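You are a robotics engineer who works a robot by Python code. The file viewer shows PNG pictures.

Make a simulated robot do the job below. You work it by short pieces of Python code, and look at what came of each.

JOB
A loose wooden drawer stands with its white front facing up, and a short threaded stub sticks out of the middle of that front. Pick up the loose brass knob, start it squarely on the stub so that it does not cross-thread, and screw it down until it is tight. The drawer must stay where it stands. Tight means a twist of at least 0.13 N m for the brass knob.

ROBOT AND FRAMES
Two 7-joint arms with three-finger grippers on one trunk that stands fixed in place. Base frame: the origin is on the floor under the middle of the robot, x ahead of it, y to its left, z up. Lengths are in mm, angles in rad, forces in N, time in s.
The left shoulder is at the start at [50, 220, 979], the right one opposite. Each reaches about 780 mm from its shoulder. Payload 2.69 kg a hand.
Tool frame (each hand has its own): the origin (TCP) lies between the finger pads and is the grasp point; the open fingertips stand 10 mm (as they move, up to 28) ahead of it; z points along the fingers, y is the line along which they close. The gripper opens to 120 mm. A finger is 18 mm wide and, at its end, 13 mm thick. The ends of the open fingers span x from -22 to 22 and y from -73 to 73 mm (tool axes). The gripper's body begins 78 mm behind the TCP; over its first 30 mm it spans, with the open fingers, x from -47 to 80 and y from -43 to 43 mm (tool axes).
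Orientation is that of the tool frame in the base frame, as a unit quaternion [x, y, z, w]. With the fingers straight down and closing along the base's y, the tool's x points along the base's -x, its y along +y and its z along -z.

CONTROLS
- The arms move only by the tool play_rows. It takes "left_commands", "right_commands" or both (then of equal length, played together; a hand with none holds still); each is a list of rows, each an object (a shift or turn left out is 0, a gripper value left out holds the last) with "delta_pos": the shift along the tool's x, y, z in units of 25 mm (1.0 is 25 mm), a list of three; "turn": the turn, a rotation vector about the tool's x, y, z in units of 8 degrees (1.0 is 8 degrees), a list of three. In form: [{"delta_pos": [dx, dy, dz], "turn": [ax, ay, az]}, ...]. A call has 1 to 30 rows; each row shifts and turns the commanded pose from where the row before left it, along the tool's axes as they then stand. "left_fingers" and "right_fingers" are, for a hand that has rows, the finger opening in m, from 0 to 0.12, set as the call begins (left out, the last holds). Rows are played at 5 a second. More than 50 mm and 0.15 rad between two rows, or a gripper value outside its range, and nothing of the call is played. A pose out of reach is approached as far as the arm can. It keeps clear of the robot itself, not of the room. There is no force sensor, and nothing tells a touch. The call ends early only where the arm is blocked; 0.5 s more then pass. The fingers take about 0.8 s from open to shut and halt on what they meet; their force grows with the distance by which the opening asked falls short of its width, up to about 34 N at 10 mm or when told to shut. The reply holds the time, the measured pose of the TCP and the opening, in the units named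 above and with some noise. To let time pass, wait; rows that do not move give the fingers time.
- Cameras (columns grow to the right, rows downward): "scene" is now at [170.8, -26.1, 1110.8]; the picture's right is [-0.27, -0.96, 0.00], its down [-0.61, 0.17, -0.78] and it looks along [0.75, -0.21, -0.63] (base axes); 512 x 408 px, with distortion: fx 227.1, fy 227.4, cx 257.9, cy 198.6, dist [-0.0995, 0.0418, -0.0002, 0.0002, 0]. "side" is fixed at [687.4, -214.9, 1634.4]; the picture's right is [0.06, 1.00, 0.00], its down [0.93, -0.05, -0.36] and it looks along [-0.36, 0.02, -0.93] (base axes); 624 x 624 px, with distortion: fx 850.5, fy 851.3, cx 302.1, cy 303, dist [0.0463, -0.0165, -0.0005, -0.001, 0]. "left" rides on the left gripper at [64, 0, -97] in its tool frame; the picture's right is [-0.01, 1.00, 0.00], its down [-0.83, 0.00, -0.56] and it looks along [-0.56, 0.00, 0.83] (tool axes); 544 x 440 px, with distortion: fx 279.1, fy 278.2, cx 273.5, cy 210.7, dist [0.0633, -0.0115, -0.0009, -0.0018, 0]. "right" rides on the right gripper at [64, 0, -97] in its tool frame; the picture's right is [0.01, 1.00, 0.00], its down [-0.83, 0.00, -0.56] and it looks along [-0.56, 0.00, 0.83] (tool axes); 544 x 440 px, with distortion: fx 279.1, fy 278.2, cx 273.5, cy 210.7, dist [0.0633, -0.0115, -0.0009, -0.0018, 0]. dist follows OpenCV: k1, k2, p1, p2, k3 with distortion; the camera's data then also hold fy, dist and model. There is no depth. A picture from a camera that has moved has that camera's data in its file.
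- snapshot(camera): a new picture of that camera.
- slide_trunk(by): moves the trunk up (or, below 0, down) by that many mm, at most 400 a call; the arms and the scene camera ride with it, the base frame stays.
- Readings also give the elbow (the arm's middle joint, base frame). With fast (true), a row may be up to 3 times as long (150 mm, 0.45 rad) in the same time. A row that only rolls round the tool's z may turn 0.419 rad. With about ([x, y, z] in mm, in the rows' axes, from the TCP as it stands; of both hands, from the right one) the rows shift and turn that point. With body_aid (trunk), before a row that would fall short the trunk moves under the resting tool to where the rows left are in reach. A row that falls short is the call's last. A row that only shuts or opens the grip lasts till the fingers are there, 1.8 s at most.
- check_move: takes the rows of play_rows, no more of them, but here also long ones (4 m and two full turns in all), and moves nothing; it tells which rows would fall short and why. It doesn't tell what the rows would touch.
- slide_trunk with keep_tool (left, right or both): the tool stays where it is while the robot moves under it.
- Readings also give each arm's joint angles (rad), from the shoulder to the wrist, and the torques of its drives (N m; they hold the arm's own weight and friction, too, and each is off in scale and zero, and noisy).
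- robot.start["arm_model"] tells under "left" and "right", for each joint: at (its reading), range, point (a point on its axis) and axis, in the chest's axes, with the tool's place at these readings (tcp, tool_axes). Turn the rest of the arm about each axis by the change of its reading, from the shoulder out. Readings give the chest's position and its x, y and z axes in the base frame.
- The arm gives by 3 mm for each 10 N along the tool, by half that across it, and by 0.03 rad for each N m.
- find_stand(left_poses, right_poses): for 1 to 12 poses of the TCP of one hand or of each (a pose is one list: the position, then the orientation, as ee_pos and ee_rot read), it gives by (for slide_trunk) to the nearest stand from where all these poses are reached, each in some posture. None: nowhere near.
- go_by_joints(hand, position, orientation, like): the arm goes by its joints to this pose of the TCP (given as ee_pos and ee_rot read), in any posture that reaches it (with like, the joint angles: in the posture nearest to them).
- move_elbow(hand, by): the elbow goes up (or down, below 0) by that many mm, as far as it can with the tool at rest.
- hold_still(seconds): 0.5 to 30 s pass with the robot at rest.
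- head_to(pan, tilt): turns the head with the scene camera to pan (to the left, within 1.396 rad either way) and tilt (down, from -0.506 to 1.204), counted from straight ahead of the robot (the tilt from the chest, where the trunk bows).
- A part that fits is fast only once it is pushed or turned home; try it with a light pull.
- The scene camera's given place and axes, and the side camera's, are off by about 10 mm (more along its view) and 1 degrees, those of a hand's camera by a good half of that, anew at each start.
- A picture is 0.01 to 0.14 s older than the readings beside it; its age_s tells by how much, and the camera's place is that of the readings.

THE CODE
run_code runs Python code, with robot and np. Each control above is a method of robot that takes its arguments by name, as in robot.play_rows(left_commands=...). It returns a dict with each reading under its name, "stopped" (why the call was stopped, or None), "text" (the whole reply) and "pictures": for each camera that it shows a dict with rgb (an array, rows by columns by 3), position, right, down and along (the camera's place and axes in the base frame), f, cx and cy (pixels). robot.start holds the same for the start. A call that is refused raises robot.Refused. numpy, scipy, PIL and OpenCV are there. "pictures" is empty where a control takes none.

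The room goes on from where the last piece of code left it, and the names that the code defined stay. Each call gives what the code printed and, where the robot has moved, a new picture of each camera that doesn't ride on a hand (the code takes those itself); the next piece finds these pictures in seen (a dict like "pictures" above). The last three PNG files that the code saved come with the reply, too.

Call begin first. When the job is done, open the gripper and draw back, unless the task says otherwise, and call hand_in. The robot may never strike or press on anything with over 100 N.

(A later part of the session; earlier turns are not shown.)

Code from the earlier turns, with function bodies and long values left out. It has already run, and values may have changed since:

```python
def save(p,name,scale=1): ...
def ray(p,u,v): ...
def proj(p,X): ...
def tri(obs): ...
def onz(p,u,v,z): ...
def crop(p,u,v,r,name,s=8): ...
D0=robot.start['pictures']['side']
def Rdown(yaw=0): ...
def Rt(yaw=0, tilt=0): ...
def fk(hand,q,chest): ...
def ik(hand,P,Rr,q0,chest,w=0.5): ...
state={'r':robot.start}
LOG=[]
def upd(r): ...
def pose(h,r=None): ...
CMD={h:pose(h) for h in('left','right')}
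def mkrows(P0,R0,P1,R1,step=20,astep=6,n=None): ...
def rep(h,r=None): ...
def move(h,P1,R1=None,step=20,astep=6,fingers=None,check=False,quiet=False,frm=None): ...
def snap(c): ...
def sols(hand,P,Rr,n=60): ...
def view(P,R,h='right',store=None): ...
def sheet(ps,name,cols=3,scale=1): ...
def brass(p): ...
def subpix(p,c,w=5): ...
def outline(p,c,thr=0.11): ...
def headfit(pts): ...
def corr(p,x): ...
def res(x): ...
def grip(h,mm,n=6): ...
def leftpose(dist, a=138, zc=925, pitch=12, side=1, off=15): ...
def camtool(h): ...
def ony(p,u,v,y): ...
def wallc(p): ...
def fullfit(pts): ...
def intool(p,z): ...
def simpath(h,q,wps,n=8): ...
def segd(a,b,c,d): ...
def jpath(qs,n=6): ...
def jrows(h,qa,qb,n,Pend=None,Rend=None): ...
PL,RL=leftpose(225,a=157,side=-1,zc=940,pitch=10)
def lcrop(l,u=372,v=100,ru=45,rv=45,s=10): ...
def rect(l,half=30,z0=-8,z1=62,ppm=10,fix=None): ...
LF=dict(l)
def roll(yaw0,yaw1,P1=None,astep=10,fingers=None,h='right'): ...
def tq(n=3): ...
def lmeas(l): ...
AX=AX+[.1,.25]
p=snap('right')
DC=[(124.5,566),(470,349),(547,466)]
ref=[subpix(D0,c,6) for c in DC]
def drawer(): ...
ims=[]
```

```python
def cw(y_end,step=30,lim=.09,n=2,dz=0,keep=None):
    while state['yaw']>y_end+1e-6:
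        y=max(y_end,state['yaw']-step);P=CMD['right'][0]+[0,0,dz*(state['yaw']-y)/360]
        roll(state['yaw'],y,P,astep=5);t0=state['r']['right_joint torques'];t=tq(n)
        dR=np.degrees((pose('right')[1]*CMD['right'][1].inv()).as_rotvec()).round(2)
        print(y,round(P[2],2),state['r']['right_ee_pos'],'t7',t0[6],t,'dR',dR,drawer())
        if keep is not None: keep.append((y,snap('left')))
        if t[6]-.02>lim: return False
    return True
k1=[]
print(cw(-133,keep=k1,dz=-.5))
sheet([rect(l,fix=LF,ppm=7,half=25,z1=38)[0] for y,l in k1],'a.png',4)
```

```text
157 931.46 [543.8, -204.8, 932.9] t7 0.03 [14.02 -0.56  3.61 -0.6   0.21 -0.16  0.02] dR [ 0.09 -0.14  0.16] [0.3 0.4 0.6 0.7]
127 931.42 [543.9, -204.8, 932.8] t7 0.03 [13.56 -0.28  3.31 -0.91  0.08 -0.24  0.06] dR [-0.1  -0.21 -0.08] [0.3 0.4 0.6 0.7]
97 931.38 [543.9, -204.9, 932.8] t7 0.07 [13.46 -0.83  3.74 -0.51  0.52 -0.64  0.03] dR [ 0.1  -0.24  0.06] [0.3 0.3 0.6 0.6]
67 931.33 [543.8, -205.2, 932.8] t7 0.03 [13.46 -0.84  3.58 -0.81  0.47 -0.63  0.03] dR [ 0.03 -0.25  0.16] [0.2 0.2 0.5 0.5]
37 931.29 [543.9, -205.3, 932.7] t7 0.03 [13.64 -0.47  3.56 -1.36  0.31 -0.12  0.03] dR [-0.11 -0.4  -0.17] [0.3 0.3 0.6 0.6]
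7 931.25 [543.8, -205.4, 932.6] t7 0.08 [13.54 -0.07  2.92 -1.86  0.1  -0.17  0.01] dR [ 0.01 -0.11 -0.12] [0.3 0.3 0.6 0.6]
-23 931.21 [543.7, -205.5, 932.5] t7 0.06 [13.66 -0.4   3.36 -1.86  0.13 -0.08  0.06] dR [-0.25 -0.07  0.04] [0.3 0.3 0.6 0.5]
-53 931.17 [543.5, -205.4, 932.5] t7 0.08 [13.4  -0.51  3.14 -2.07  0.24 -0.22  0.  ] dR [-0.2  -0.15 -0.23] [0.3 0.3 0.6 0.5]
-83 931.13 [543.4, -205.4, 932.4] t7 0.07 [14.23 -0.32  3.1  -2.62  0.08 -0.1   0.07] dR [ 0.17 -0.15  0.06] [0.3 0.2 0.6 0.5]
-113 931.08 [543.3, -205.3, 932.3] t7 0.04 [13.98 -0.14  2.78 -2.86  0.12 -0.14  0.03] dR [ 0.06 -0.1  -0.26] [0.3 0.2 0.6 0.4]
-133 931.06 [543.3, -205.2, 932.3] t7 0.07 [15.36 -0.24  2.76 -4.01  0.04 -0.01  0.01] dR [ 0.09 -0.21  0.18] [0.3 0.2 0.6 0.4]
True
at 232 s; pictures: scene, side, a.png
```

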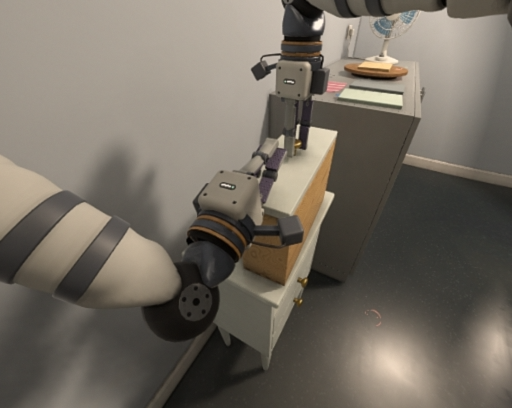

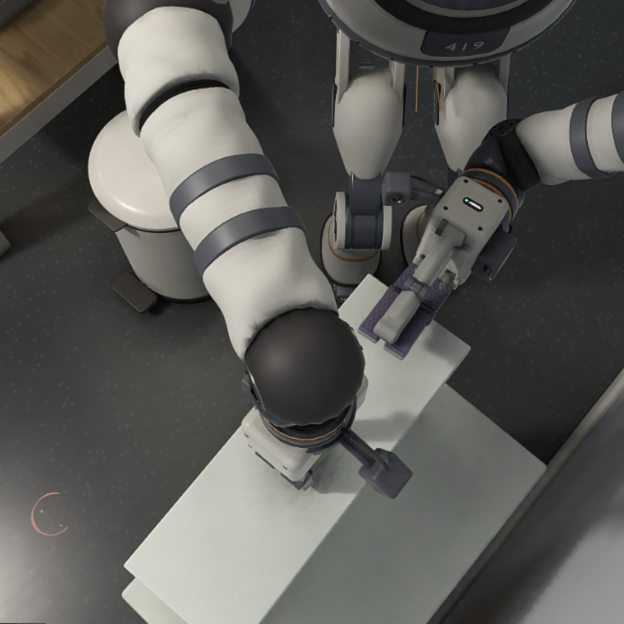

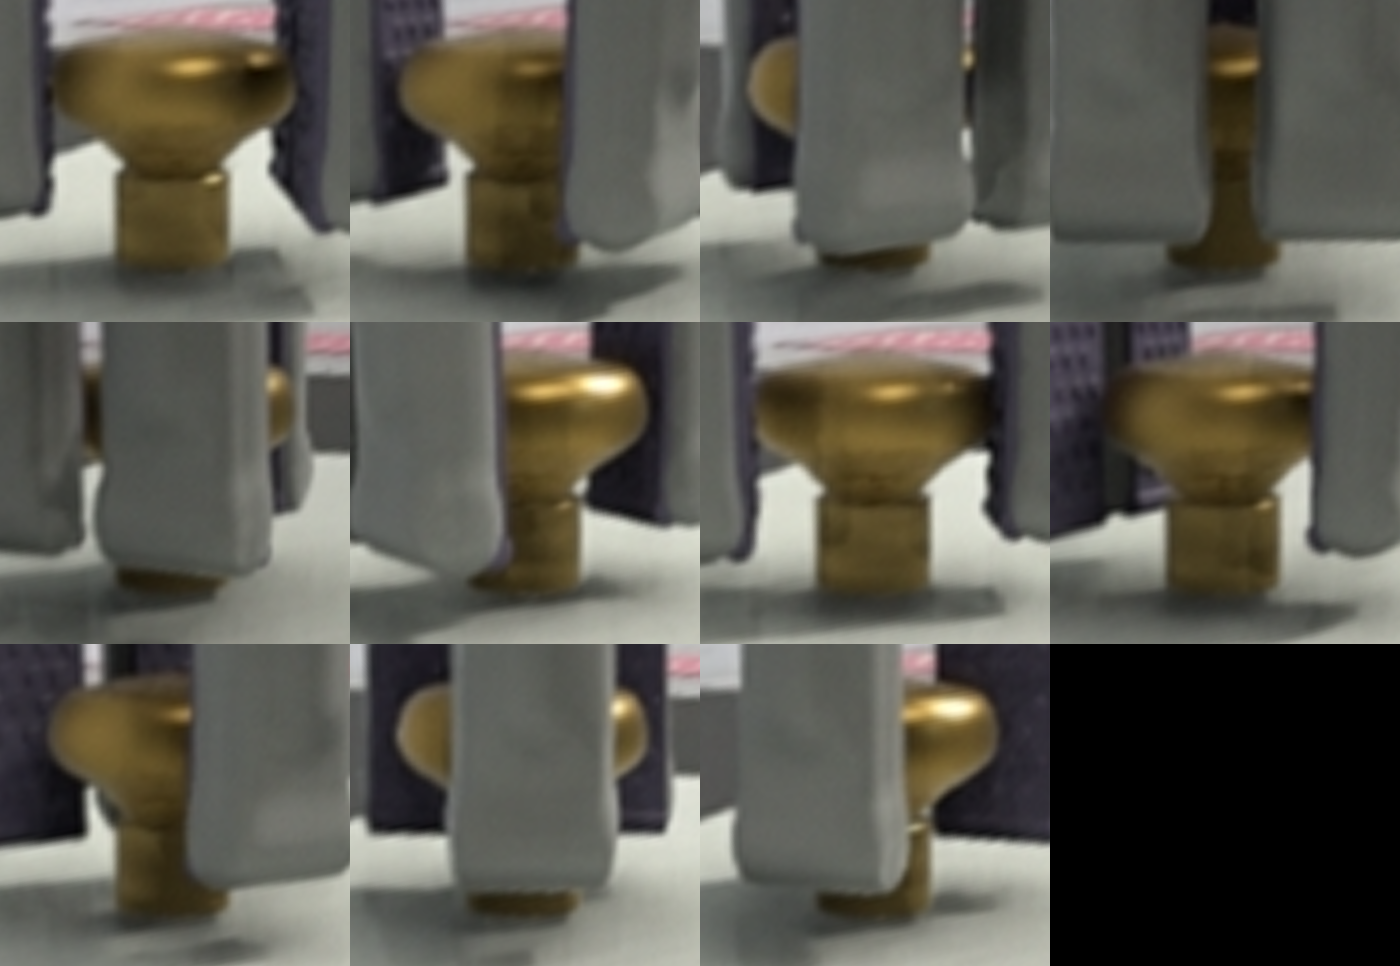

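```python
def reset(y=187,look=157):
    grip('right',48,5)
    roll(state['yaw'],look,astep=14);upd(robot.hold_still(seconds=.5));l=snap('left');p=snap('right');print('free',intool(p,12.5),tq(2),drawer())
    roll(look,y,astep=10);upd(robot.hold_still(seconds=.5));p2=snap('right');print('free',intool(p2,12.5))
    return l,p
l,p=reset();free=[l]
save(rect(l,fix=LF,ppm=14,half=30,z1=42)[0],'a.png');rep('right')
```

```text
free (((274.3377990722656, 203.9043426513672), (73.20821380615234, 79.48828125), 89.4284439086914), array([-0.4 ,  0.64, 12.5 ])) [15.91 -0.26  4.56 -1.16  0.02 -0.04  0.02] [0.3 0.2 0.6 0.5]
free (((274.3109436035156, 204.10272216796875), (72.58500671386719, 79.74201965332031), 89.56724548339844), array([-0.5 ,  0.63, 12.5 ]))
right t 241.1 P [ 543.2 -205.2  930.6] dP [ 0.7 -1.  -0.5] dR [-0.13  0.22  0.11] open 48.4 q [2.445, 0.421, 1.356, 0.96, -1.23, -1.772, -2.733] tau [16.06, -0.14, 4.37, -0.82, -0.02, -0.02, 0.03] stop None
at 241 s; pictures: scene, side, a.png
```

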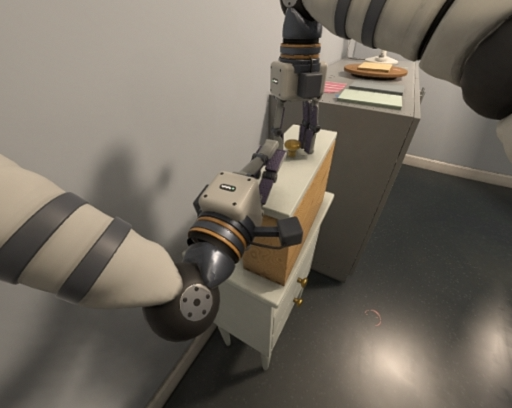

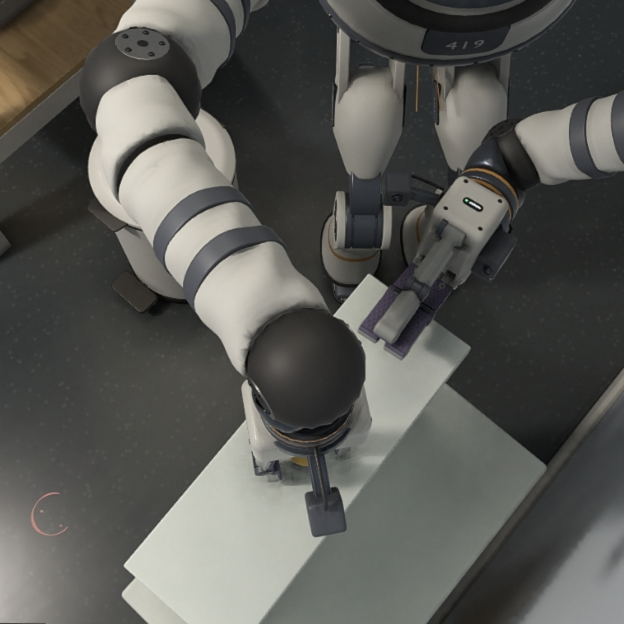

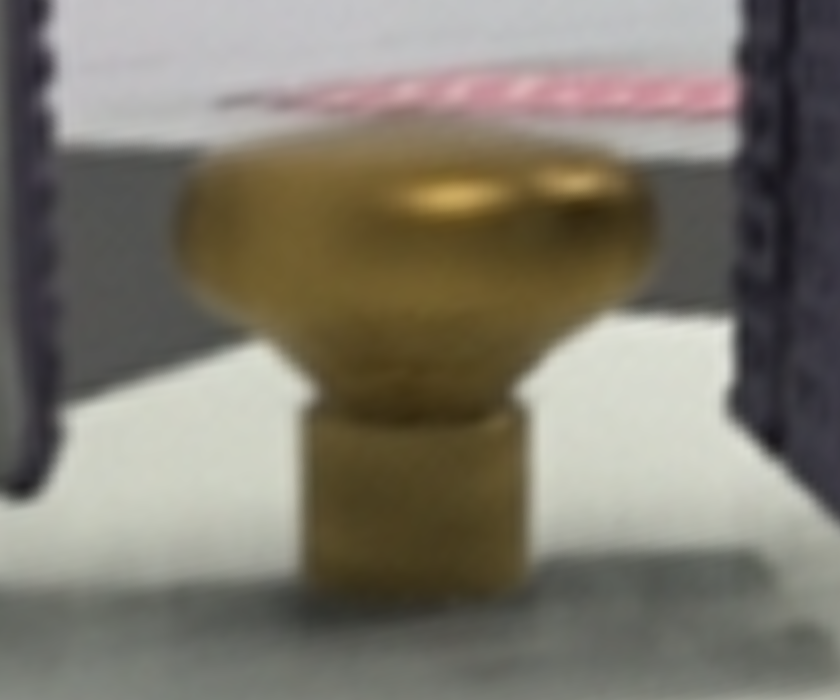

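```python
grip('right',36,4);grip('right',31,6);rep('right');print(tq(2),drawer())
k2=[]
print(cw(-133,step=16,keep=k2,dz=-.8,lim=.08))
```

```text
right t 244.3 P [ 543.2 -205.   930.7] dP [ 0.7 -0.8 -0.4] dR [-0.13  0.22  0.11] open 33.0 q [2.445, 0.421, 1.356, 0.96, -1.23, -1.772, -2.733] tau [15.74, -0.33, 4.0, -0.98, -0.17, -0.09, 0.03] stop None
[15.82  0.04  4.26 -1.32 -0.12 -0.14  0.03] [0.1 0.1 0.5 0.6]
171 931.02 [543.3, -204.9, 930.7] t7 0.07 [15.84 -0.29  4.36 -0.84  0.03 -0.06 -0.01] dR [-0.2   0.36  0.17] [0.1 0.1 0.5 0.6]
155 930.98 [543.3, -204.9, 930.6] t7 0.07 [15.77 -0.26  4.22 -1.46 -0.01 -0.08  0.02] dR [ 0.05  0.22 -0.07] [0.1 0.1 0.5 0.6]
139 930.95 [543.4, -204.9, 930.6] t7 0.09 [15.93 -0.32  4.52 -1.64  0.02 -0.02  0.04] dR [ 0.08  0.21 -0.07] [0.1 0.2 0.5 0.6]
123 930.91 [543.4, -204.9, 930.6] t7 0.05 [15.75 -0.59  4.31 -1.46  0.01 -0.06  0.02] dR [ 0.16  0.3  -0.13] [0.1 0.1 0.5 0.6]
107 930.88 [543.3, -204.8, 930.5] t7 0.06 [15.58 -0.16  4.31 -1.72  0.08 -0.14  0.02] dR [0.16 0.02 0.25] [ 0.2 -0.   0.6  0.5]
91 930.84 [543.4, -204.8, 930.5] t7 0.06 [15.73 -0.02  4.38 -1.36  0.06 -0.05  0.03] dR [-0.   -0.   -0.03] [ 0.2 -0.   0.6  0.5]
75 930.81 [543.4, -204.9, 930.4] t7 0.09 [15.52 -0.42  4.43 -1.52  0.06 -0.07  0.01] dR [-0.02 -0.16  0.05] [ 0.2 -0.   0.6  0.5]
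59 930.77 [543.5, -204.9, 930.4] t7 0.06 [15.47 -0.2   4.3  -2.06  0.11 -0.02  0.  ] dR [ 0.    0.   -0.02] [ 0.2 -0.   0.6  0.5]
43 930.74 [543.5, -205.0, 930.4] t7 0.08 [15.32 -0.34  4.22 -2.09  0.07 -0.02  0.04] dR [0.   0.   0.07] [ 0.2 -0.   0.6  0.5]
27 930.7 [543.5, -205.1, 930.3] t7 0.05 [15.9  -0.34  4.29 -2.15  0.02  0.   -0.02] dR [ 0.    0.   -0.29] [ 0.2 -0.   0.6  0.4]
11 930.66 [543.5, -205.2, 930.3] t7 0.04 [15.78 -0.62  4.29 -2.39  0.08  0.02  0.02] dR [0.   0.   0.02] [ 0.2 -0.   0.6  0.4]
-5 930.63 [542.8, -205.3, 930.4] t7 -0.02 [16.5  -1.02  4.78 -2.89  0.28 -0.2  -0.  ] dR [-0.01 -0.23 -0.04] [ 0.3 -0.6  0.5 -0.4]
-21 930.59 [543.0, -205.2, 930.3] t7 0.05 [15.68 -0.26  3.93 -2.72  0.1   0.06  0.02] dR [-0.13 -0.09 -0.09] [ 0.5 -0.4  0.7 -0.1]
-37 930.56 [542.9, -205.2, 930.2] t7 0.06 [15.42 -0.29  4.12 -3.    0.1   0.05  0.02] dR [-0.11  0.04  0.17] [ 0.5 -0.5  0.6 -0.1]
-53 930.52 [542.8, -205.2, 930.2] t7 0.08 [15.62 -0.26  3.53 -3.02  0.04 -0.02  0.02] dR [-0.05  0.15  0.02] [ 0.5 -0.4  0.6 -0.1]
-69 930.49 [542.9, -205.0, 930.2] t7 -0.03 [16.18 -0.68  4.21 -3.12  0.18  0.33  0.  ] dR [0.06 0.09 0.1 ] [ 0.6 -0.4  0.9  0.1]
-85 930.45 [542.7, -205.1, 930.1] t7 0.02 [15.74 -0.54  4.16 -3.55  0.18  0.28  0.01] dR [-0.01  0.16 -0.06] [ 0.6 -0.4  0.8 -0. ]
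-101 930.42 [542.6, -205.1, 930.1] t7 0.09 [15.5  -0.32  3.4  -3.3   0.02 -0.   -0.01] dR [ 0.09  0.07 -0.12] [ 0.5 -0.4  0.8 -0. ]
-117 930.38 [543.5, -204.9, 930.2] t7 -0.02 [18.32 -0.27  4.03 -4.8   0.04  0.08  0.02] dR [0.2  0.12 0.18] [0.4 0.3 1.5 1.6]
-133 930.34 [543.9, -204.7, 931.4] t7 -0.04 [16.89 -0.22  3.41 -4.53 -0.07 -0.1   0.02] dR [-0.14  0.32  0.03] [ 0.1 -0.3  2.5  2.7]
True
at 289 s; pictures: scene, side
```

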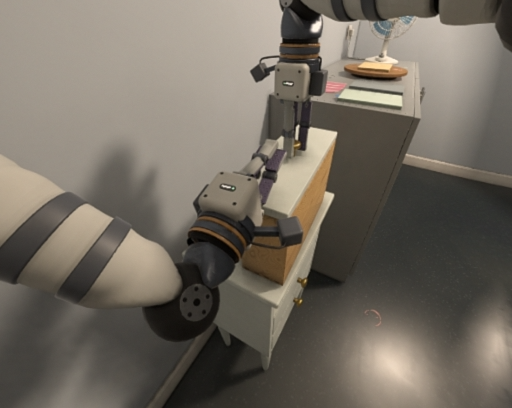

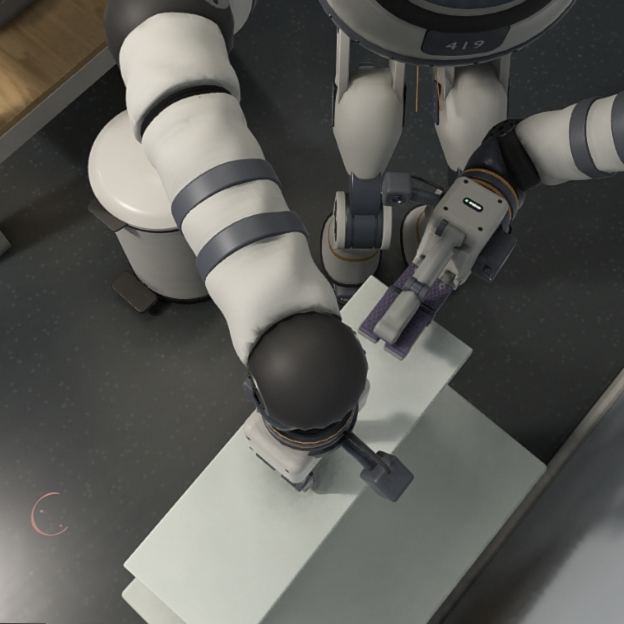

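```python
for r in LOG[-12::3]: print(r['clock'],r['right_ee_pos'],r['right_joint angles'],r['chest position'])
move('right',CMD['right'][0]+[0,0,-1.3],quiet=True);print(state['r']['right_ee_pos'],tq(3),drawer())
grip('right',48,5);print(state['r']['right_ee_pos'],tq(3),drawer())
l=snap('left')
sheet([rect(l,fix=LF,ppm=7,half=25,z1=38)[0] for y,l in k2[-8:]]+[rect(l,fix=LF,ppm=7,half=25,z1=38)[0]],'a.png',3)
d=state['side'];save(np.clip(128+2*(d['rgb'].astype(int)-D0['rgb'].astype(int)),0,255).astype(np.uint8),'b.png',1.5)
```

```text
280.7 [542.8, -205.0, 930.2] [2.655, 0.328, 0.852, 0.965, -0.819, -1.576, 1.897] [32.6, -0.3, 987.8]
282.9 [542.6, -205.1, 930.1] [2.669, 0.325, 0.831, 0.97, -0.799, -1.566, 2.173] [31.2, 1.1, 986.1]
285.5 [543.3, -204.8, 930.1] [2.686, 0.304, 0.773, 0.963, -0.747, -1.55, 2.424] [31.4, 1.0, 986.1]
287.8 [543.9, -204.6, 931.4] [2.683, 0.29, 0.747, 0.955, -0.728, -1.543, 2.697] [31.4, 0.2, 989.3]
[543.7, -204.6, 931.4] [15.38 -0.62  3.28 -3.14  0.31 -0.45  0.03] [ 0.1 -0.5  2.5  2.7]
[543.5, -202.8, 930.4] [15.15 -0.38  3.02 -3.8   0.03  0.02  0.01] [ 0.8 -0.3  3.   2.9]
at 294 s; pictures: scene, side, a.png, b.png
```

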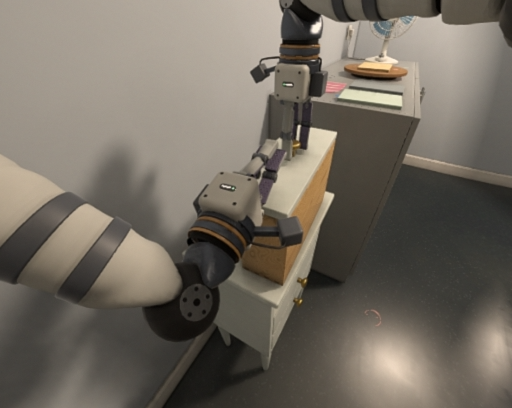

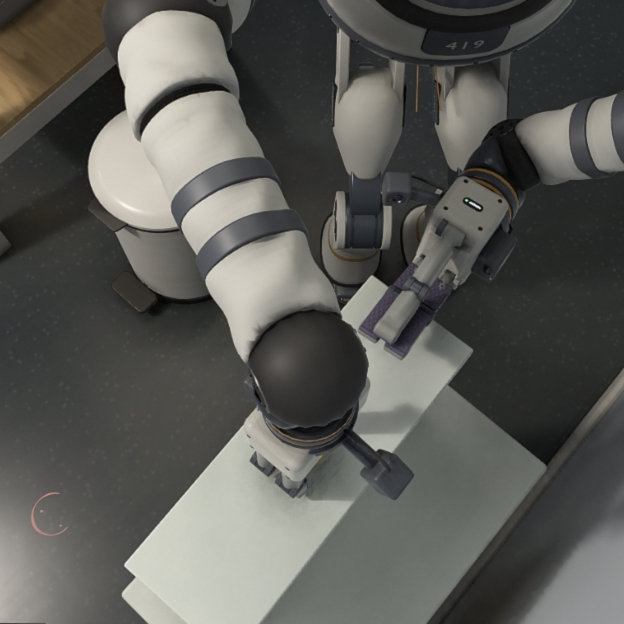

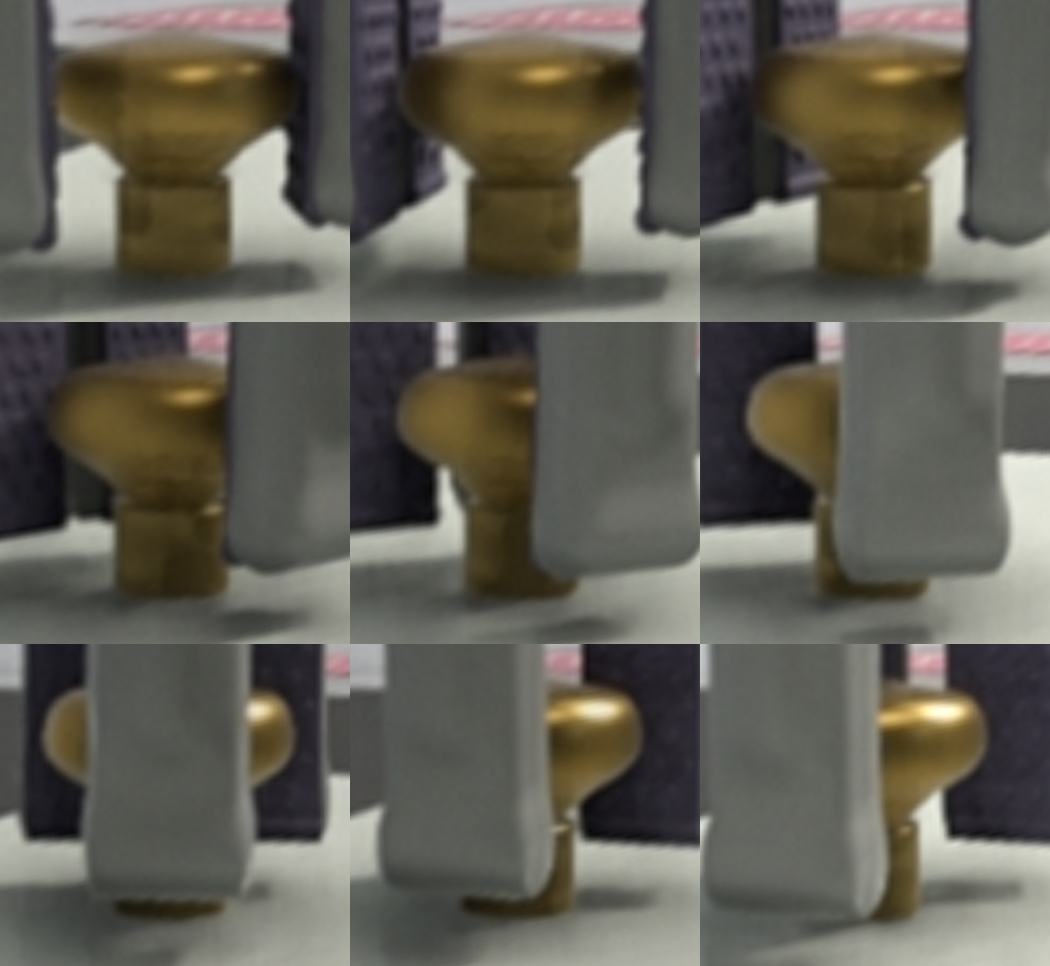

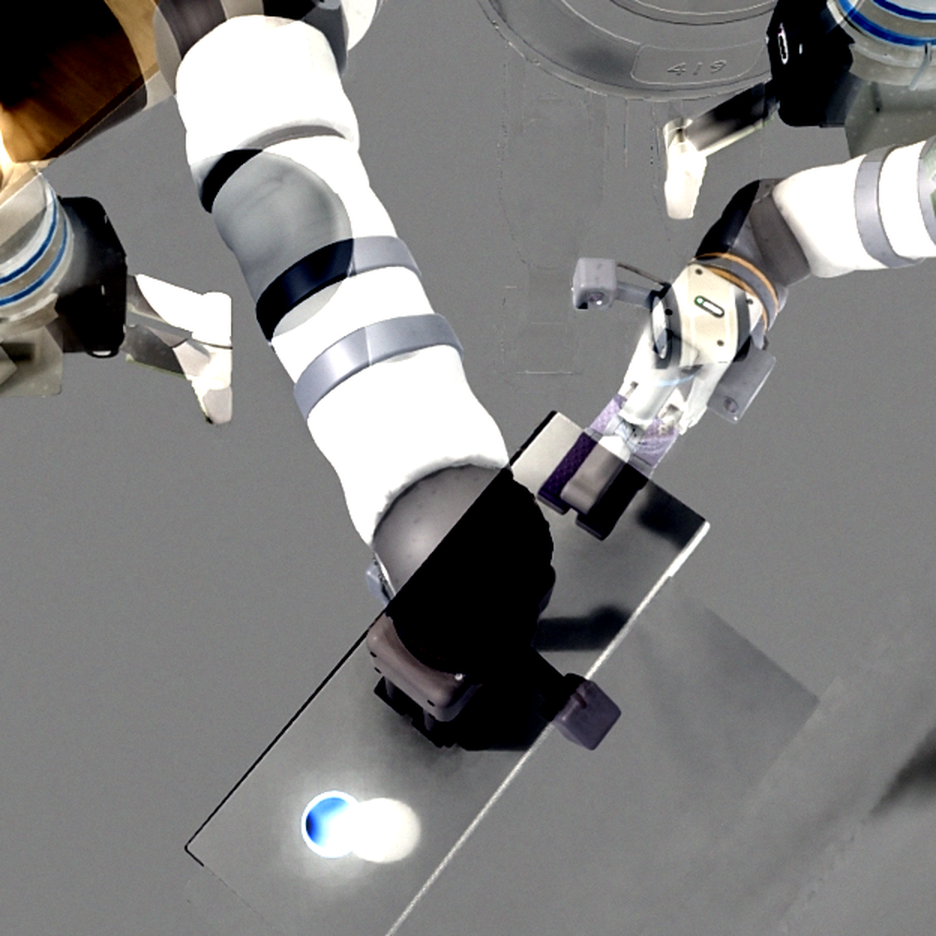

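```python
move('right',[*(AX+[.7,1.0]),931.0],quiet=True);AX=AX+[.7,1.0]
ys={}
for y in (-113,-23,67,157):
    roll(state['yaw'],y,astep=12);upd(robot.hold_still(seconds=.6));p=snap('right');e,X=intool(p,12.5);ys[y]=X[1];print(y,X,np.round(e[1],1),state['r']['right_ee_pos'],state['r']['chest position'])
A=np.array([[-np.sin(np.radians(y)),np.cos(np.radians(y)),1] for y in ys]);sol=np.linalg.lstsq(A,np.array(list(ys.values())),rcond=None)[0];print('knob - axis',sol.round(2))
l=snap('left');free.append(l)
sheet([rect(l,fix=LF,ppm=11,half=30,z1=42)[0] for l in free],'a.png',2);print(drawer())
```

```text
-113 [ 0.07  1.42 12.5 ] [72.3 78.8] [543.4, -203.6, 931.8] [31.2, 0.1, 989.3]
-23 [-0.26  1.28 12.5 ] [72.4 78.3] [543.4, -204.7, 932.7] [33.2, 0.2, 988.5]
67 [-0.12 -0.04 12.5 ] [72.2 79.3] [543.9, -204.1, 932.4] [32.3, 0.4, 985.9]
157 [ 1.19  0.6  12.5 ] [73.2 79.2] [543.8, -204.2, 932.5] [31.4, 0.5, 989.5]
knob - axis [0.8  0.03 0.82]
[ 0.8 -0.3  3.   2.9]
at 304 s; pictures: scene, side, a.png
```

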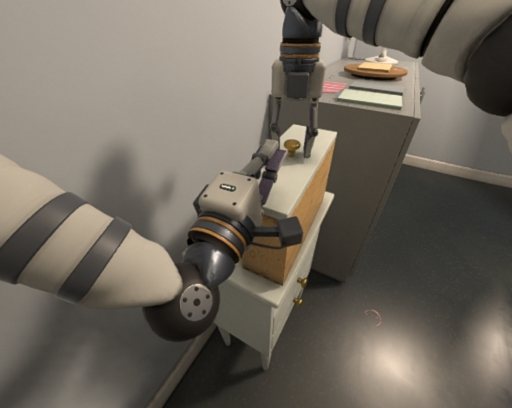

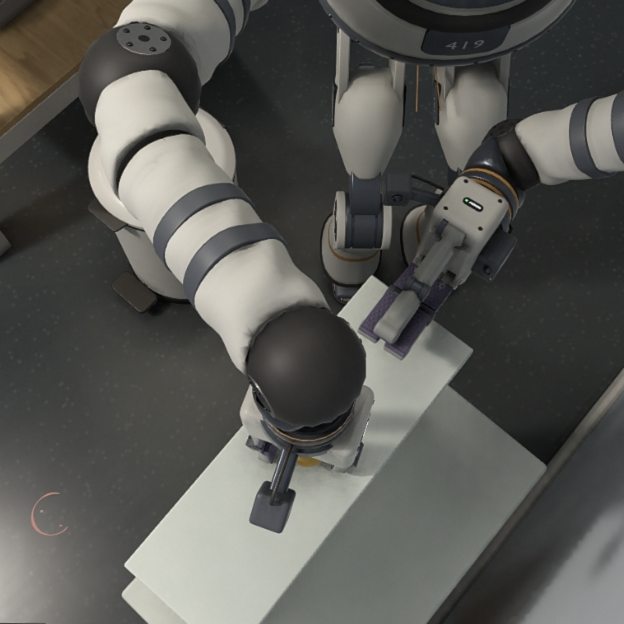

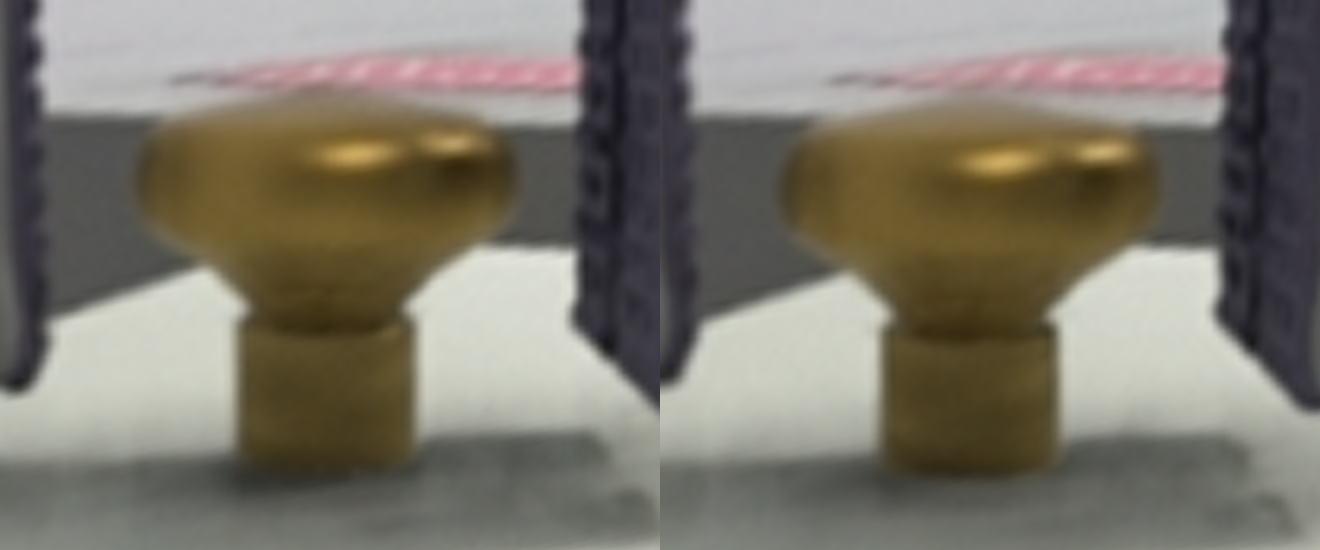

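```python
AX=AX+[.6,0.0]
roll(157,182,[*AX,930.5],astep=6);upd(robot.hold_still(seconds=.6));print(intool(snap('right'),12.5)[1])
grip('right',36,4);grip('right',28,6);rep('right');t0=tq(4);print(t0,drawer())
move('right',CMD['right'][0]+[0,0,-2.0],quiet=True);print(state['r']['right_ee_pos'],tq(4),drawer())
TL=[]
def fine(y_end,step=5,lim=.13,pitch=.7,dlim=1.3):
    d0=drawer();hist=[]
    while state['yaw']>y_end+1e-6:
        y=max(y_end,state['yaw']-step);P=CMD['right'][0]-[0,0,pitch*(state['yaw']-y)/360]
        r=roll(state['yaw'],y,P,astep=2.5);a=r['right_joint torques'];b=upd(robot.hold_still(seconds=.5))['right_joint torques'];d=drawer()
        TL.append((y,a[6],b[6],r['right_ee_pos'][2]))
        print(y,r['right_ee_pos'],'t1',round((a[0]+b[0])/2,1),'t7',a[6],b[6],'q7',r['right_joint angles'][6],d)
        hist.append((a[6]+b[6])/2)
        if hist[-1]>lim or (len(hist)>1 and np.mean(hist[-2:])>lim-.02): return 'torque'
        if np.abs(d-d0).max()>dlim: return 'drawer'
        if (a[0]+b[0])/2>15.3: move('right',CMD['right'][0]+[0,0,-1.1],quiet=True);print('press')
    return 'end'
print(fine(22))
```

```text
[-0.16  0.34 12.5 ]
right t 308.9 P [ 544.5 -204.1  931.7] dP [ 0.7 -0.9  1.2] dR [0.23 0.   0.06] open 32.7 q [2.454, 0.419, 1.36, 0.953, -1.229, -1.773, -2.651] tau [15.95, 0.38, 4.03, -1.43, -0.25, -0.17, 0.02] stop None
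[15.87  0.2   4.19 -1.29 -0.24 -0.2   0.03] [ 0.4 -0.3  2.9  3.1]
[544.5, -204.1, 931.7] [13.61 -0.04  3.63 -0.59  0.06 -0.18  0.  ] [ 0.4 -0.2  2.9  3.1]
177 [544.5, -204.1, 931.7] t1 13.7 t7 0.03 0.05 q7 -2.564 [ 0.4 -0.3  2.9  3.1]
172 [544.4, -204.1, 931.6] t1 13.4 t7 0.07 0.08 q7 -2.477 [ 0.4 -0.3  2.9  3.1]
167 [543.7, -203.8, 931.1] t1 13.6 t7 0.05 0.06 q7 -2.398 [ 0.4 -0.2  2.9  3.1]
162 [543.6, -203.9, 931.1] t1 13.5 t7 0.1 0.05 q7 -2.311 [ 0.4 -0.3  2.9  3. ]
157 [543.6, -203.9, 931.0] t1 13.9 t7 0.07 0.02 q7 -2.222 [ 0.4 -0.3  2.9  3. ]
152 [543.6, -203.9, 931.0] t1 13.2 t7 0.05 0.0 q7 -2.128 [ 0.4 -0.3  2.9  3. ]
147 [543.7, -204.0, 931.0] t1 13.2 t7 0.07 0.06 q7 -2.049 [ 0.4 -0.3  2.9  3.1]
142 [543.6, -203.9, 931.0] t1 13.9 t7 0.06 0.01 q7 -1.962 [ 0.4 -0.3  2.9  3.1]
137 [543.6, -204.0, 931.0] t1 13.7 t7 0.08 0.03 q7 -1.873 [ 0.4 -0.3  2.9  3.1]
132 [543.5, -204.0, 930.9] t1 13.6 t7 0.06 0.04 q7 -1.787 [ 0.4 -0.3  2.9  3. ]
127 [543.5, -204.0, 930.9] t1 13.4 t7 0.07 0.08 q7 -1.702 [ 0.4 -0.3  2.9  3. ]
122 [543.6, -204.0, 930.9] t1 13.5 t7 0.12 0.05 q7 -1.62 [ 0.4 -0.3  2.9  3. ]
117 [543.5, -204.0, 930.9] t1 13.4 t7 0.02 0.05 q7 -1.525 [ 0.4 -0.3  2.9  3. ]
112 [543.5, -204.1, 930.9] t1 13.6 t7 0.06 0.09 q7 -1.44 [ 0.4 -0.4  2.8  2.9]
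107 [543.5, -204.1, 930.9] t1 13.4 t7 0.1 0.12 q7 -1.353 [ 0.4 -0.4  2.8  2.9]
102 [543.5, -204.1, 930.8] t1 13.4 t7 0.2 0.11 q7 -1.274 [ 0.4 -0.4  2.8  2.9]
torque
at 333 s; pictures: scene, side
```

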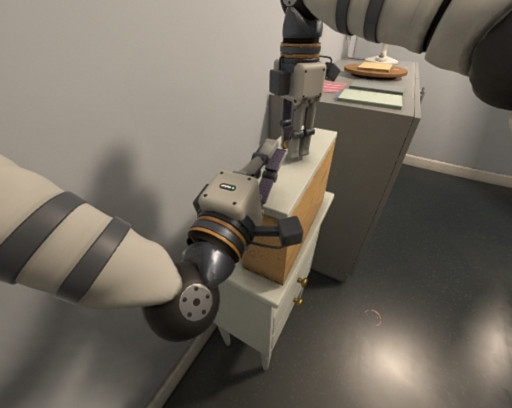

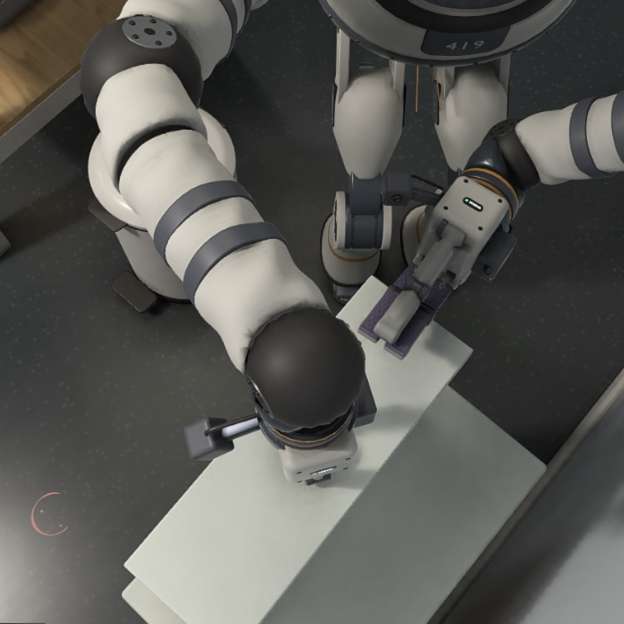

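```python
def t7(n=8):
    T=np.array([upd(robot.hold_still(seconds=.5))['right_joint torques'] for i in range(n)]);return T.mean(0),T[:,6]
m,a=t7();print(m.round(3),a)
move('right',CMD['right'][0]+[0,0,-1.1],quiet=True);m,a=t7(4);print(m.round(3),a,drawer())
def notch(deg=3,n=8):
    r=roll(state['yaw'],state['yaw']-deg,astep=1.5);i=r['right_joint torques'][6];m,a=t7(n);d=drawer()
    print(state['yaw'],state['r']['right_ee_pos'],'t1',m[0].round(1),'t7 first',i,'mean',m[6].round(3),a,'q7',state['r']['right_joint angles'][6],d);return m[6],d
d0=drawer()
for k in range(3):
    t,d=notch()
    if t>.19 or np.abs(d-d0).max()>1: break
```

```text
[13.222 -0.486  3.404 -1.061  0.269 -0.208  0.13 ] [0.15 0.13 0.14 0.14 0.14 0.12 0.12 0.1 ]
[12.185 -0.61   3.002 -0.582  0.33  -0.232  0.08 ] [0.09 0.09 0.07 0.07] [ 0.4 -0.4  2.8  2.9]
99 [543.5, -204.1, 930.7] t1 12.2 t7 first 0.15 mean 0.15 [0.22 0.14 0.1  0.12 0.14 0.18 0.13 0.17] q7 -1.222 [ 0.4 -0.4  2.9  2.9]
96 [543.4, -204.1, 930.7] t1 12.1 t7 first 0.21 mean 0.199 [0.21 0.24 0.16 0.22 0.22 0.19 0.14 0.21] q7 -1.173 [ 0.4 -0.5  2.8  2.9]
at 348 s; pictures: scene, side
```

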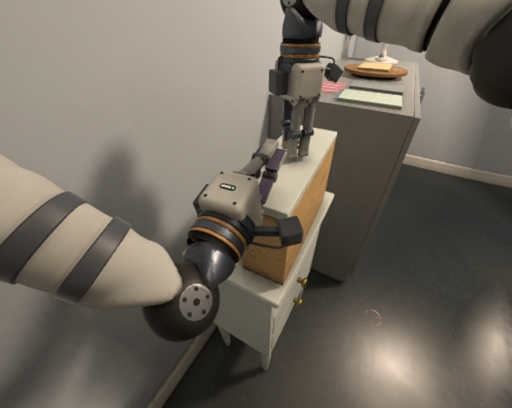

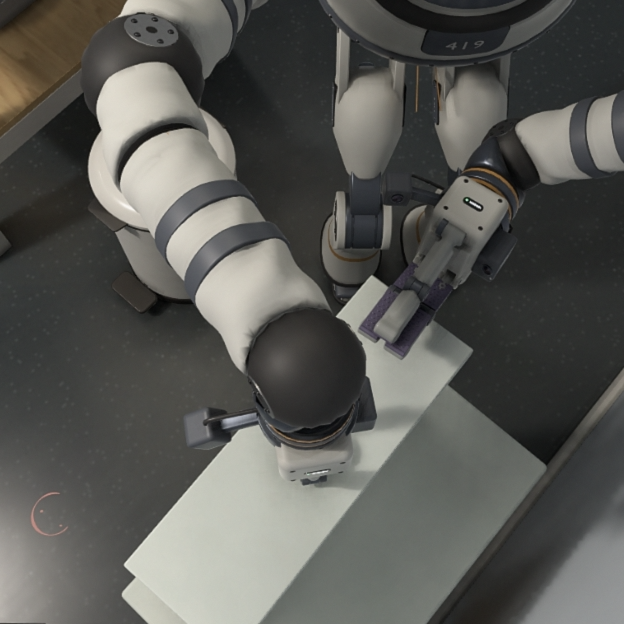

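```python
for k in range(3):
    t,d=notch()
    if t>.26 or np.abs(d-d0).max()>.8: break
```

```text
93 [544.9, -204.5, 931.2] t1 12.3 t7 first 0.25 mean 0.201 [0.16 0.22 0.22 0.21 0.2  0.24 0.2  0.16] q7 -1.117 [ 0.4 -0.5  2.8  2.9]
90 [544.9, -204.4, 931.0] t1 13.4 t7 first 0.26 mean 0.177 [0.2  0.2  0.13 0.18 0.19 0.16 0.19 0.17] q7 -1.068 [ 0.5 -0.5  2.8  2.9]
87 [545.1, -204.4, 930.8] t1 13.5 t7 first 0.24 mean 0.214 [0.23 0.24 0.21 0.19 0.21 0.21 0.25 0.17] q7 -1.021 [ 0.4 -0.5  2.8  2.9]
at 363 s; pictures: scene, side
```

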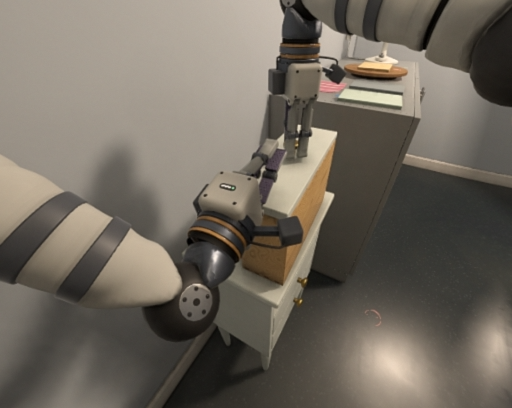

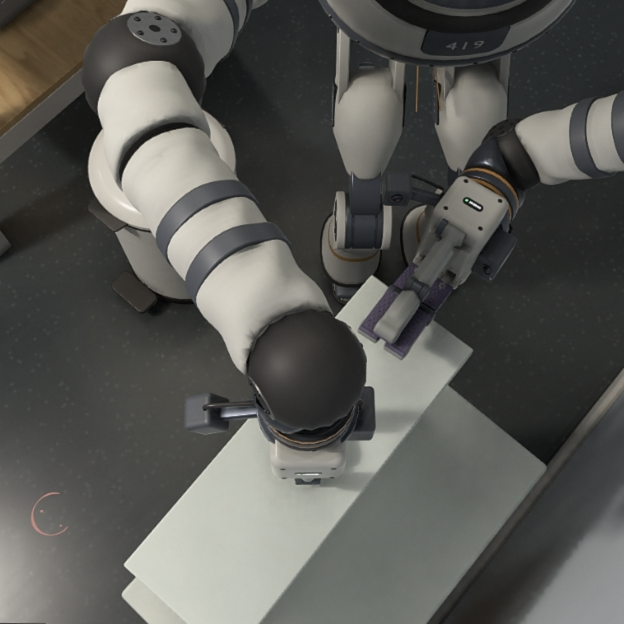

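```python
grip('right',24,6);move('right',CMD['right'][0]+[0,0,-1.1],quiet=True);m,a=t7(4);print(m.round(3),a,drawer(),state['r']['right_opening'])
for k in range(5):
    t,d=notch(2,6)
    if t>.265 or np.abs(d-d0).max()>.9: break
```

```text
[12.195 -0.255  2.95  -0.858  0.302 -0.352  0.192] [0.2  0.19 0.2  0.18] [ 0.4 -0.5  2.9  2.9] 31.7
85 [544.8, -204.4, 930.8] t1 12.4 t7 first 0.26 mean 0.25 [0.28 0.26 0.23 0.24 0.24 0.25] q7 -0.99 [ 0.4 -0.6  2.9  2.9]
83 [544.8, -204.4, 930.8] t1 12.6 t7 first 0.24 mean 0.228 [0.25 0.21 0.19 0.24 0.24 0.24] q7 -0.951 [ 0.4 -0.6  2.9  2.9]
81 [544.8, -204.4, 930.8] t1 12.3 t7 first 0.24 mean 0.217 [0.2  0.19 0.24 0.2  0.23 0.24] q7 -0.909 [ 0.4 -0.6  2.9  2.9]
79 [545.5, -203.1, 931.2] t1 12.5 t7 first 0.34 mean 0.328 [0.31 0.32 0.37 0.3  0.34 0.33] q7 -0.88 [ 0.3 -0.7  2.9  2.9]
at 382 s; pictures: scene, side
```

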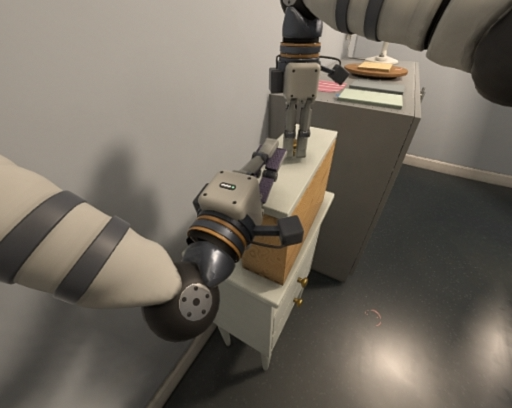

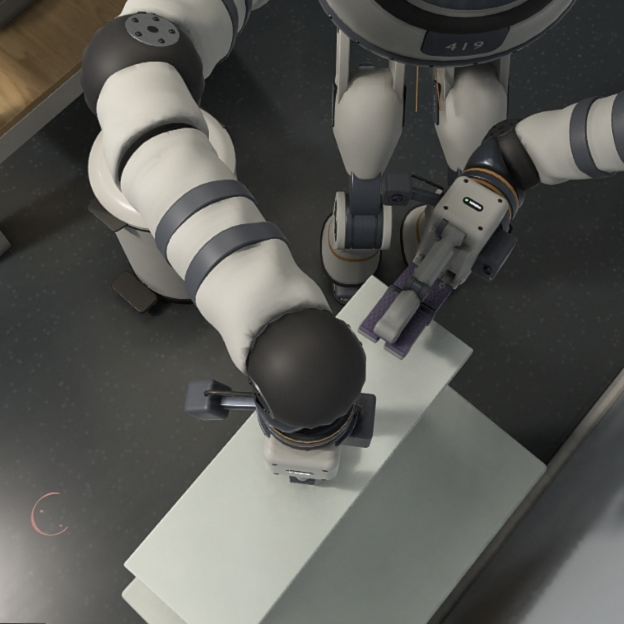

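```python
move('right',CMD['right'][0]+[0,0,1.1],quiet=True);m,a=t7(4);print(m.round(3),drawer())
grip('right',40,5);grip('right',60,4);m,a=t7(8);print('open',m.round(3),drawer())
move('right',CMD['right'][0]+[0,0,55],step=10)
upd(robot.hold_still(seconds=1));l=snap('left');free.append(l);print(drawer())
sheet([rect(x,fix=LF,ppm=11,half=25,z1=42)[0] for x in free],'a.png',3)
p=snap('right');save(p,'b.png',1.5)
```

```text
[13.538 -0.488  3.455 -1.39   0.238 -0.248  0.342] [ 0.3 -0.7  3.   2.9]
open [15.751 -0.378  4.294 -1.67   0.044 -0.041  0.002] [ 0.3 -0.7  3.   2.9]
right t 392.6 P [ 544.  -203.3  983.6] dP [ 0.2 -0.2  1.4] dR [ 0.31 -0.19  0.13] open 60.0 q [2.574, 0.305, 1.21, 0.74, -1.08, -1.838, -0.972] tau [15.65, -0.37, 3.19, -1.26, 0.0, -0.01, 0.03] stop None
[ 0.3 -0.7  2.9  2.8]
at 394 s; pictures: scene, side, a.png, b.png
```

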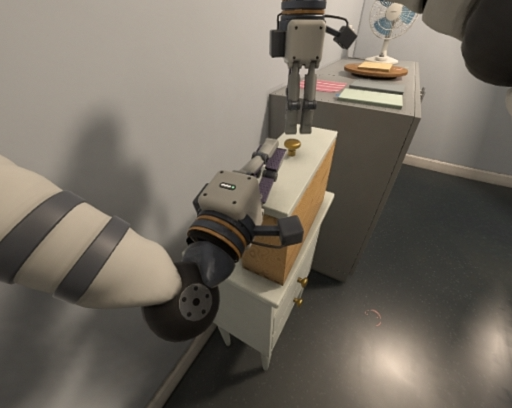

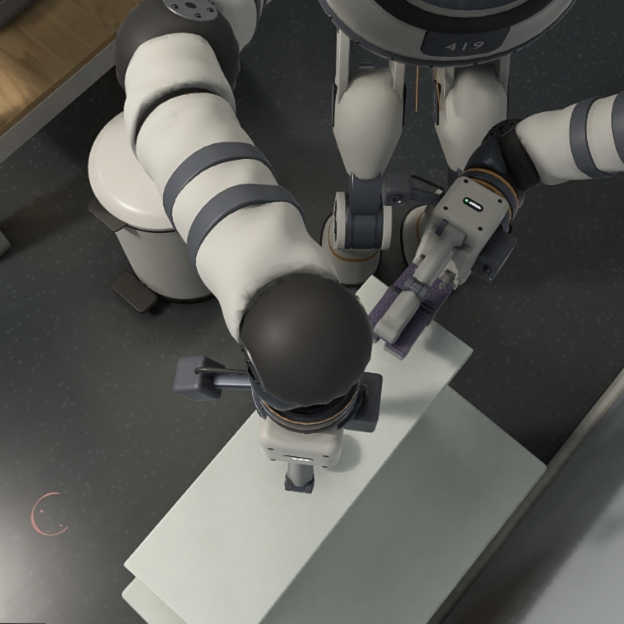

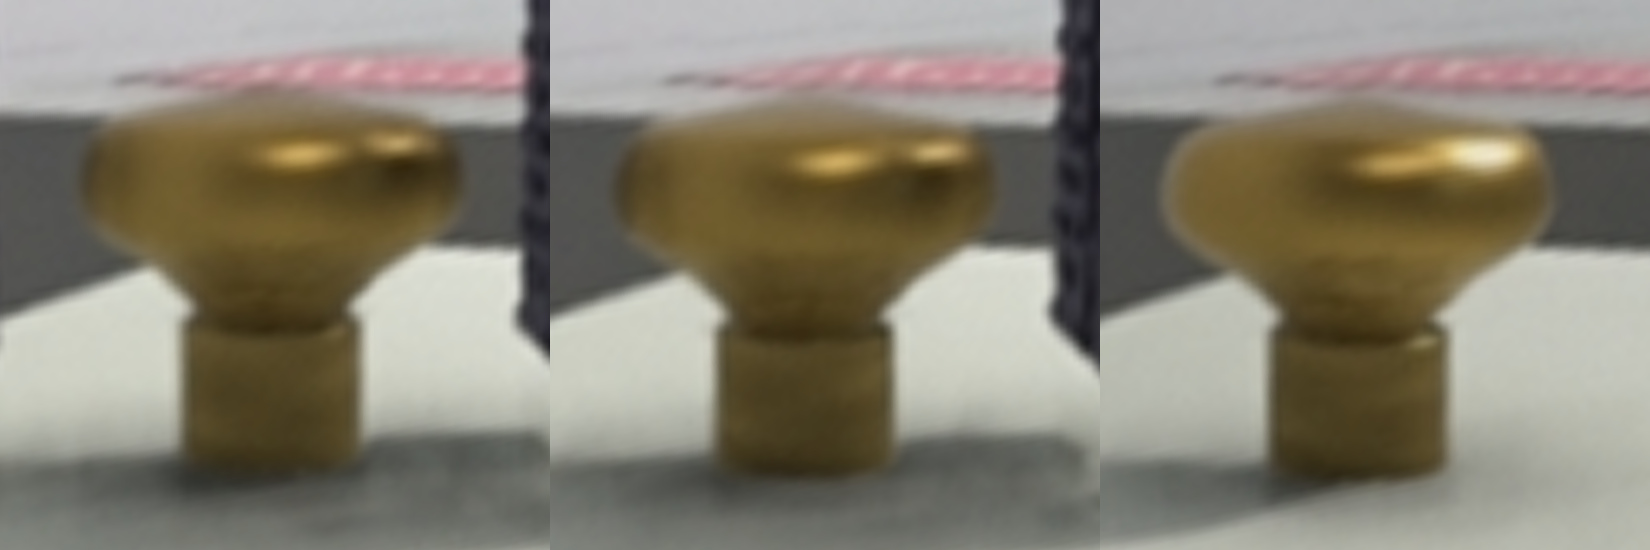

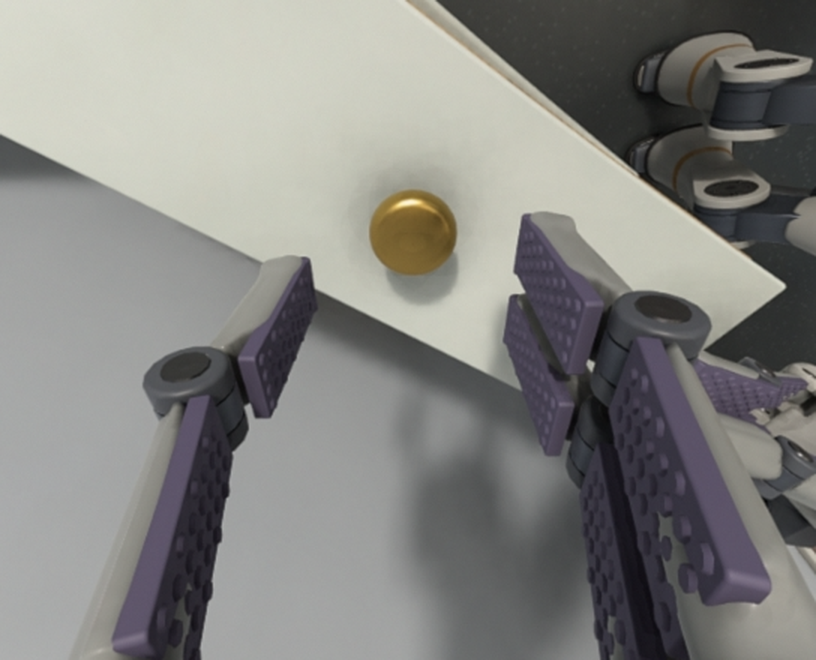

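```python
print(move('right',[470,-330,1020],Rt(30,0),check=True))
move('right',[470,-330,1020],Rt(30,0),step=15,astep=6,fingers=120)
PLe=CMD['left'][0]+[0,15,80]
print(move('left',PLe,step=10,check=True))
for t in (.5,1):
    r=move('left',PL+[-3,2,0]+np.array([0,15,80])*t,step=10);print(r['left_elbow'],round(wallc(r['left_elbow'])))
grip('left',90,6)
upd(robot.hold_still(seconds=2));print(drawer());rep('left')
l=snap('left');save(np.rot90(l['rgb'],-1),'a.png',1.5)
```

```text
every row is in reach
right t 396.3 P [ 469.  -330.8 1021.2] dP [-1.  -0.8  1.2] dR [0.   0.   0.02] open 119.6 q [2.824, 0.702, 1.082, 1.105, -1.072, -1.899, -0.188] tau [12.19, -4.02, 4.41, -2.21, 0.06, -0.12, -0.03] stop None
every row is in reach
left t 397.7 P [ 447.9 -114.4  997.6] dP [0.2 0.6 0.8] dR [ 0.1   0.14 -0.07] open 2.9 q [2.618, 0.103, 0.986, 2.206, -0.131, 1.382, 0.798] tau [11.37, 2.74, 5.32, -3.38, -1.24, 0.9, 0.02] stop None
[298.4, 225.5, 1134.5] 142
left t 399.2 P [ 447.3 -107.4 1037.2] dP [-0.4  0.1  0.4] dR [ 0.1   0.14 -0.07] open 2.9 q [2.681, 0.199, 1.079, 2.227, -0.051, 1.281, 0.724] tau [10.38, 2.0, 5.38, -3.86, -1.32, 0.76, 0.04] stop None
[290.2, 255.2, 1147.5] 127
[ 0.3 -0.7  3.1  3.1]
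left t 403.3 P [ 447.4 -107.6 1037.1] dP [-0.3 -0.1  0.3] dR [ 0.1   0.14 -0.07] open 89.9 q [2.681, 0.199, 1.079, 2.225, -0.051, 1.281, 0.726] tau [10.92, 2.31, 5.65, -3.64, -1.23, 0.78, -0.02] stop None
at 403 s; pictures: scene, side, a.png
```

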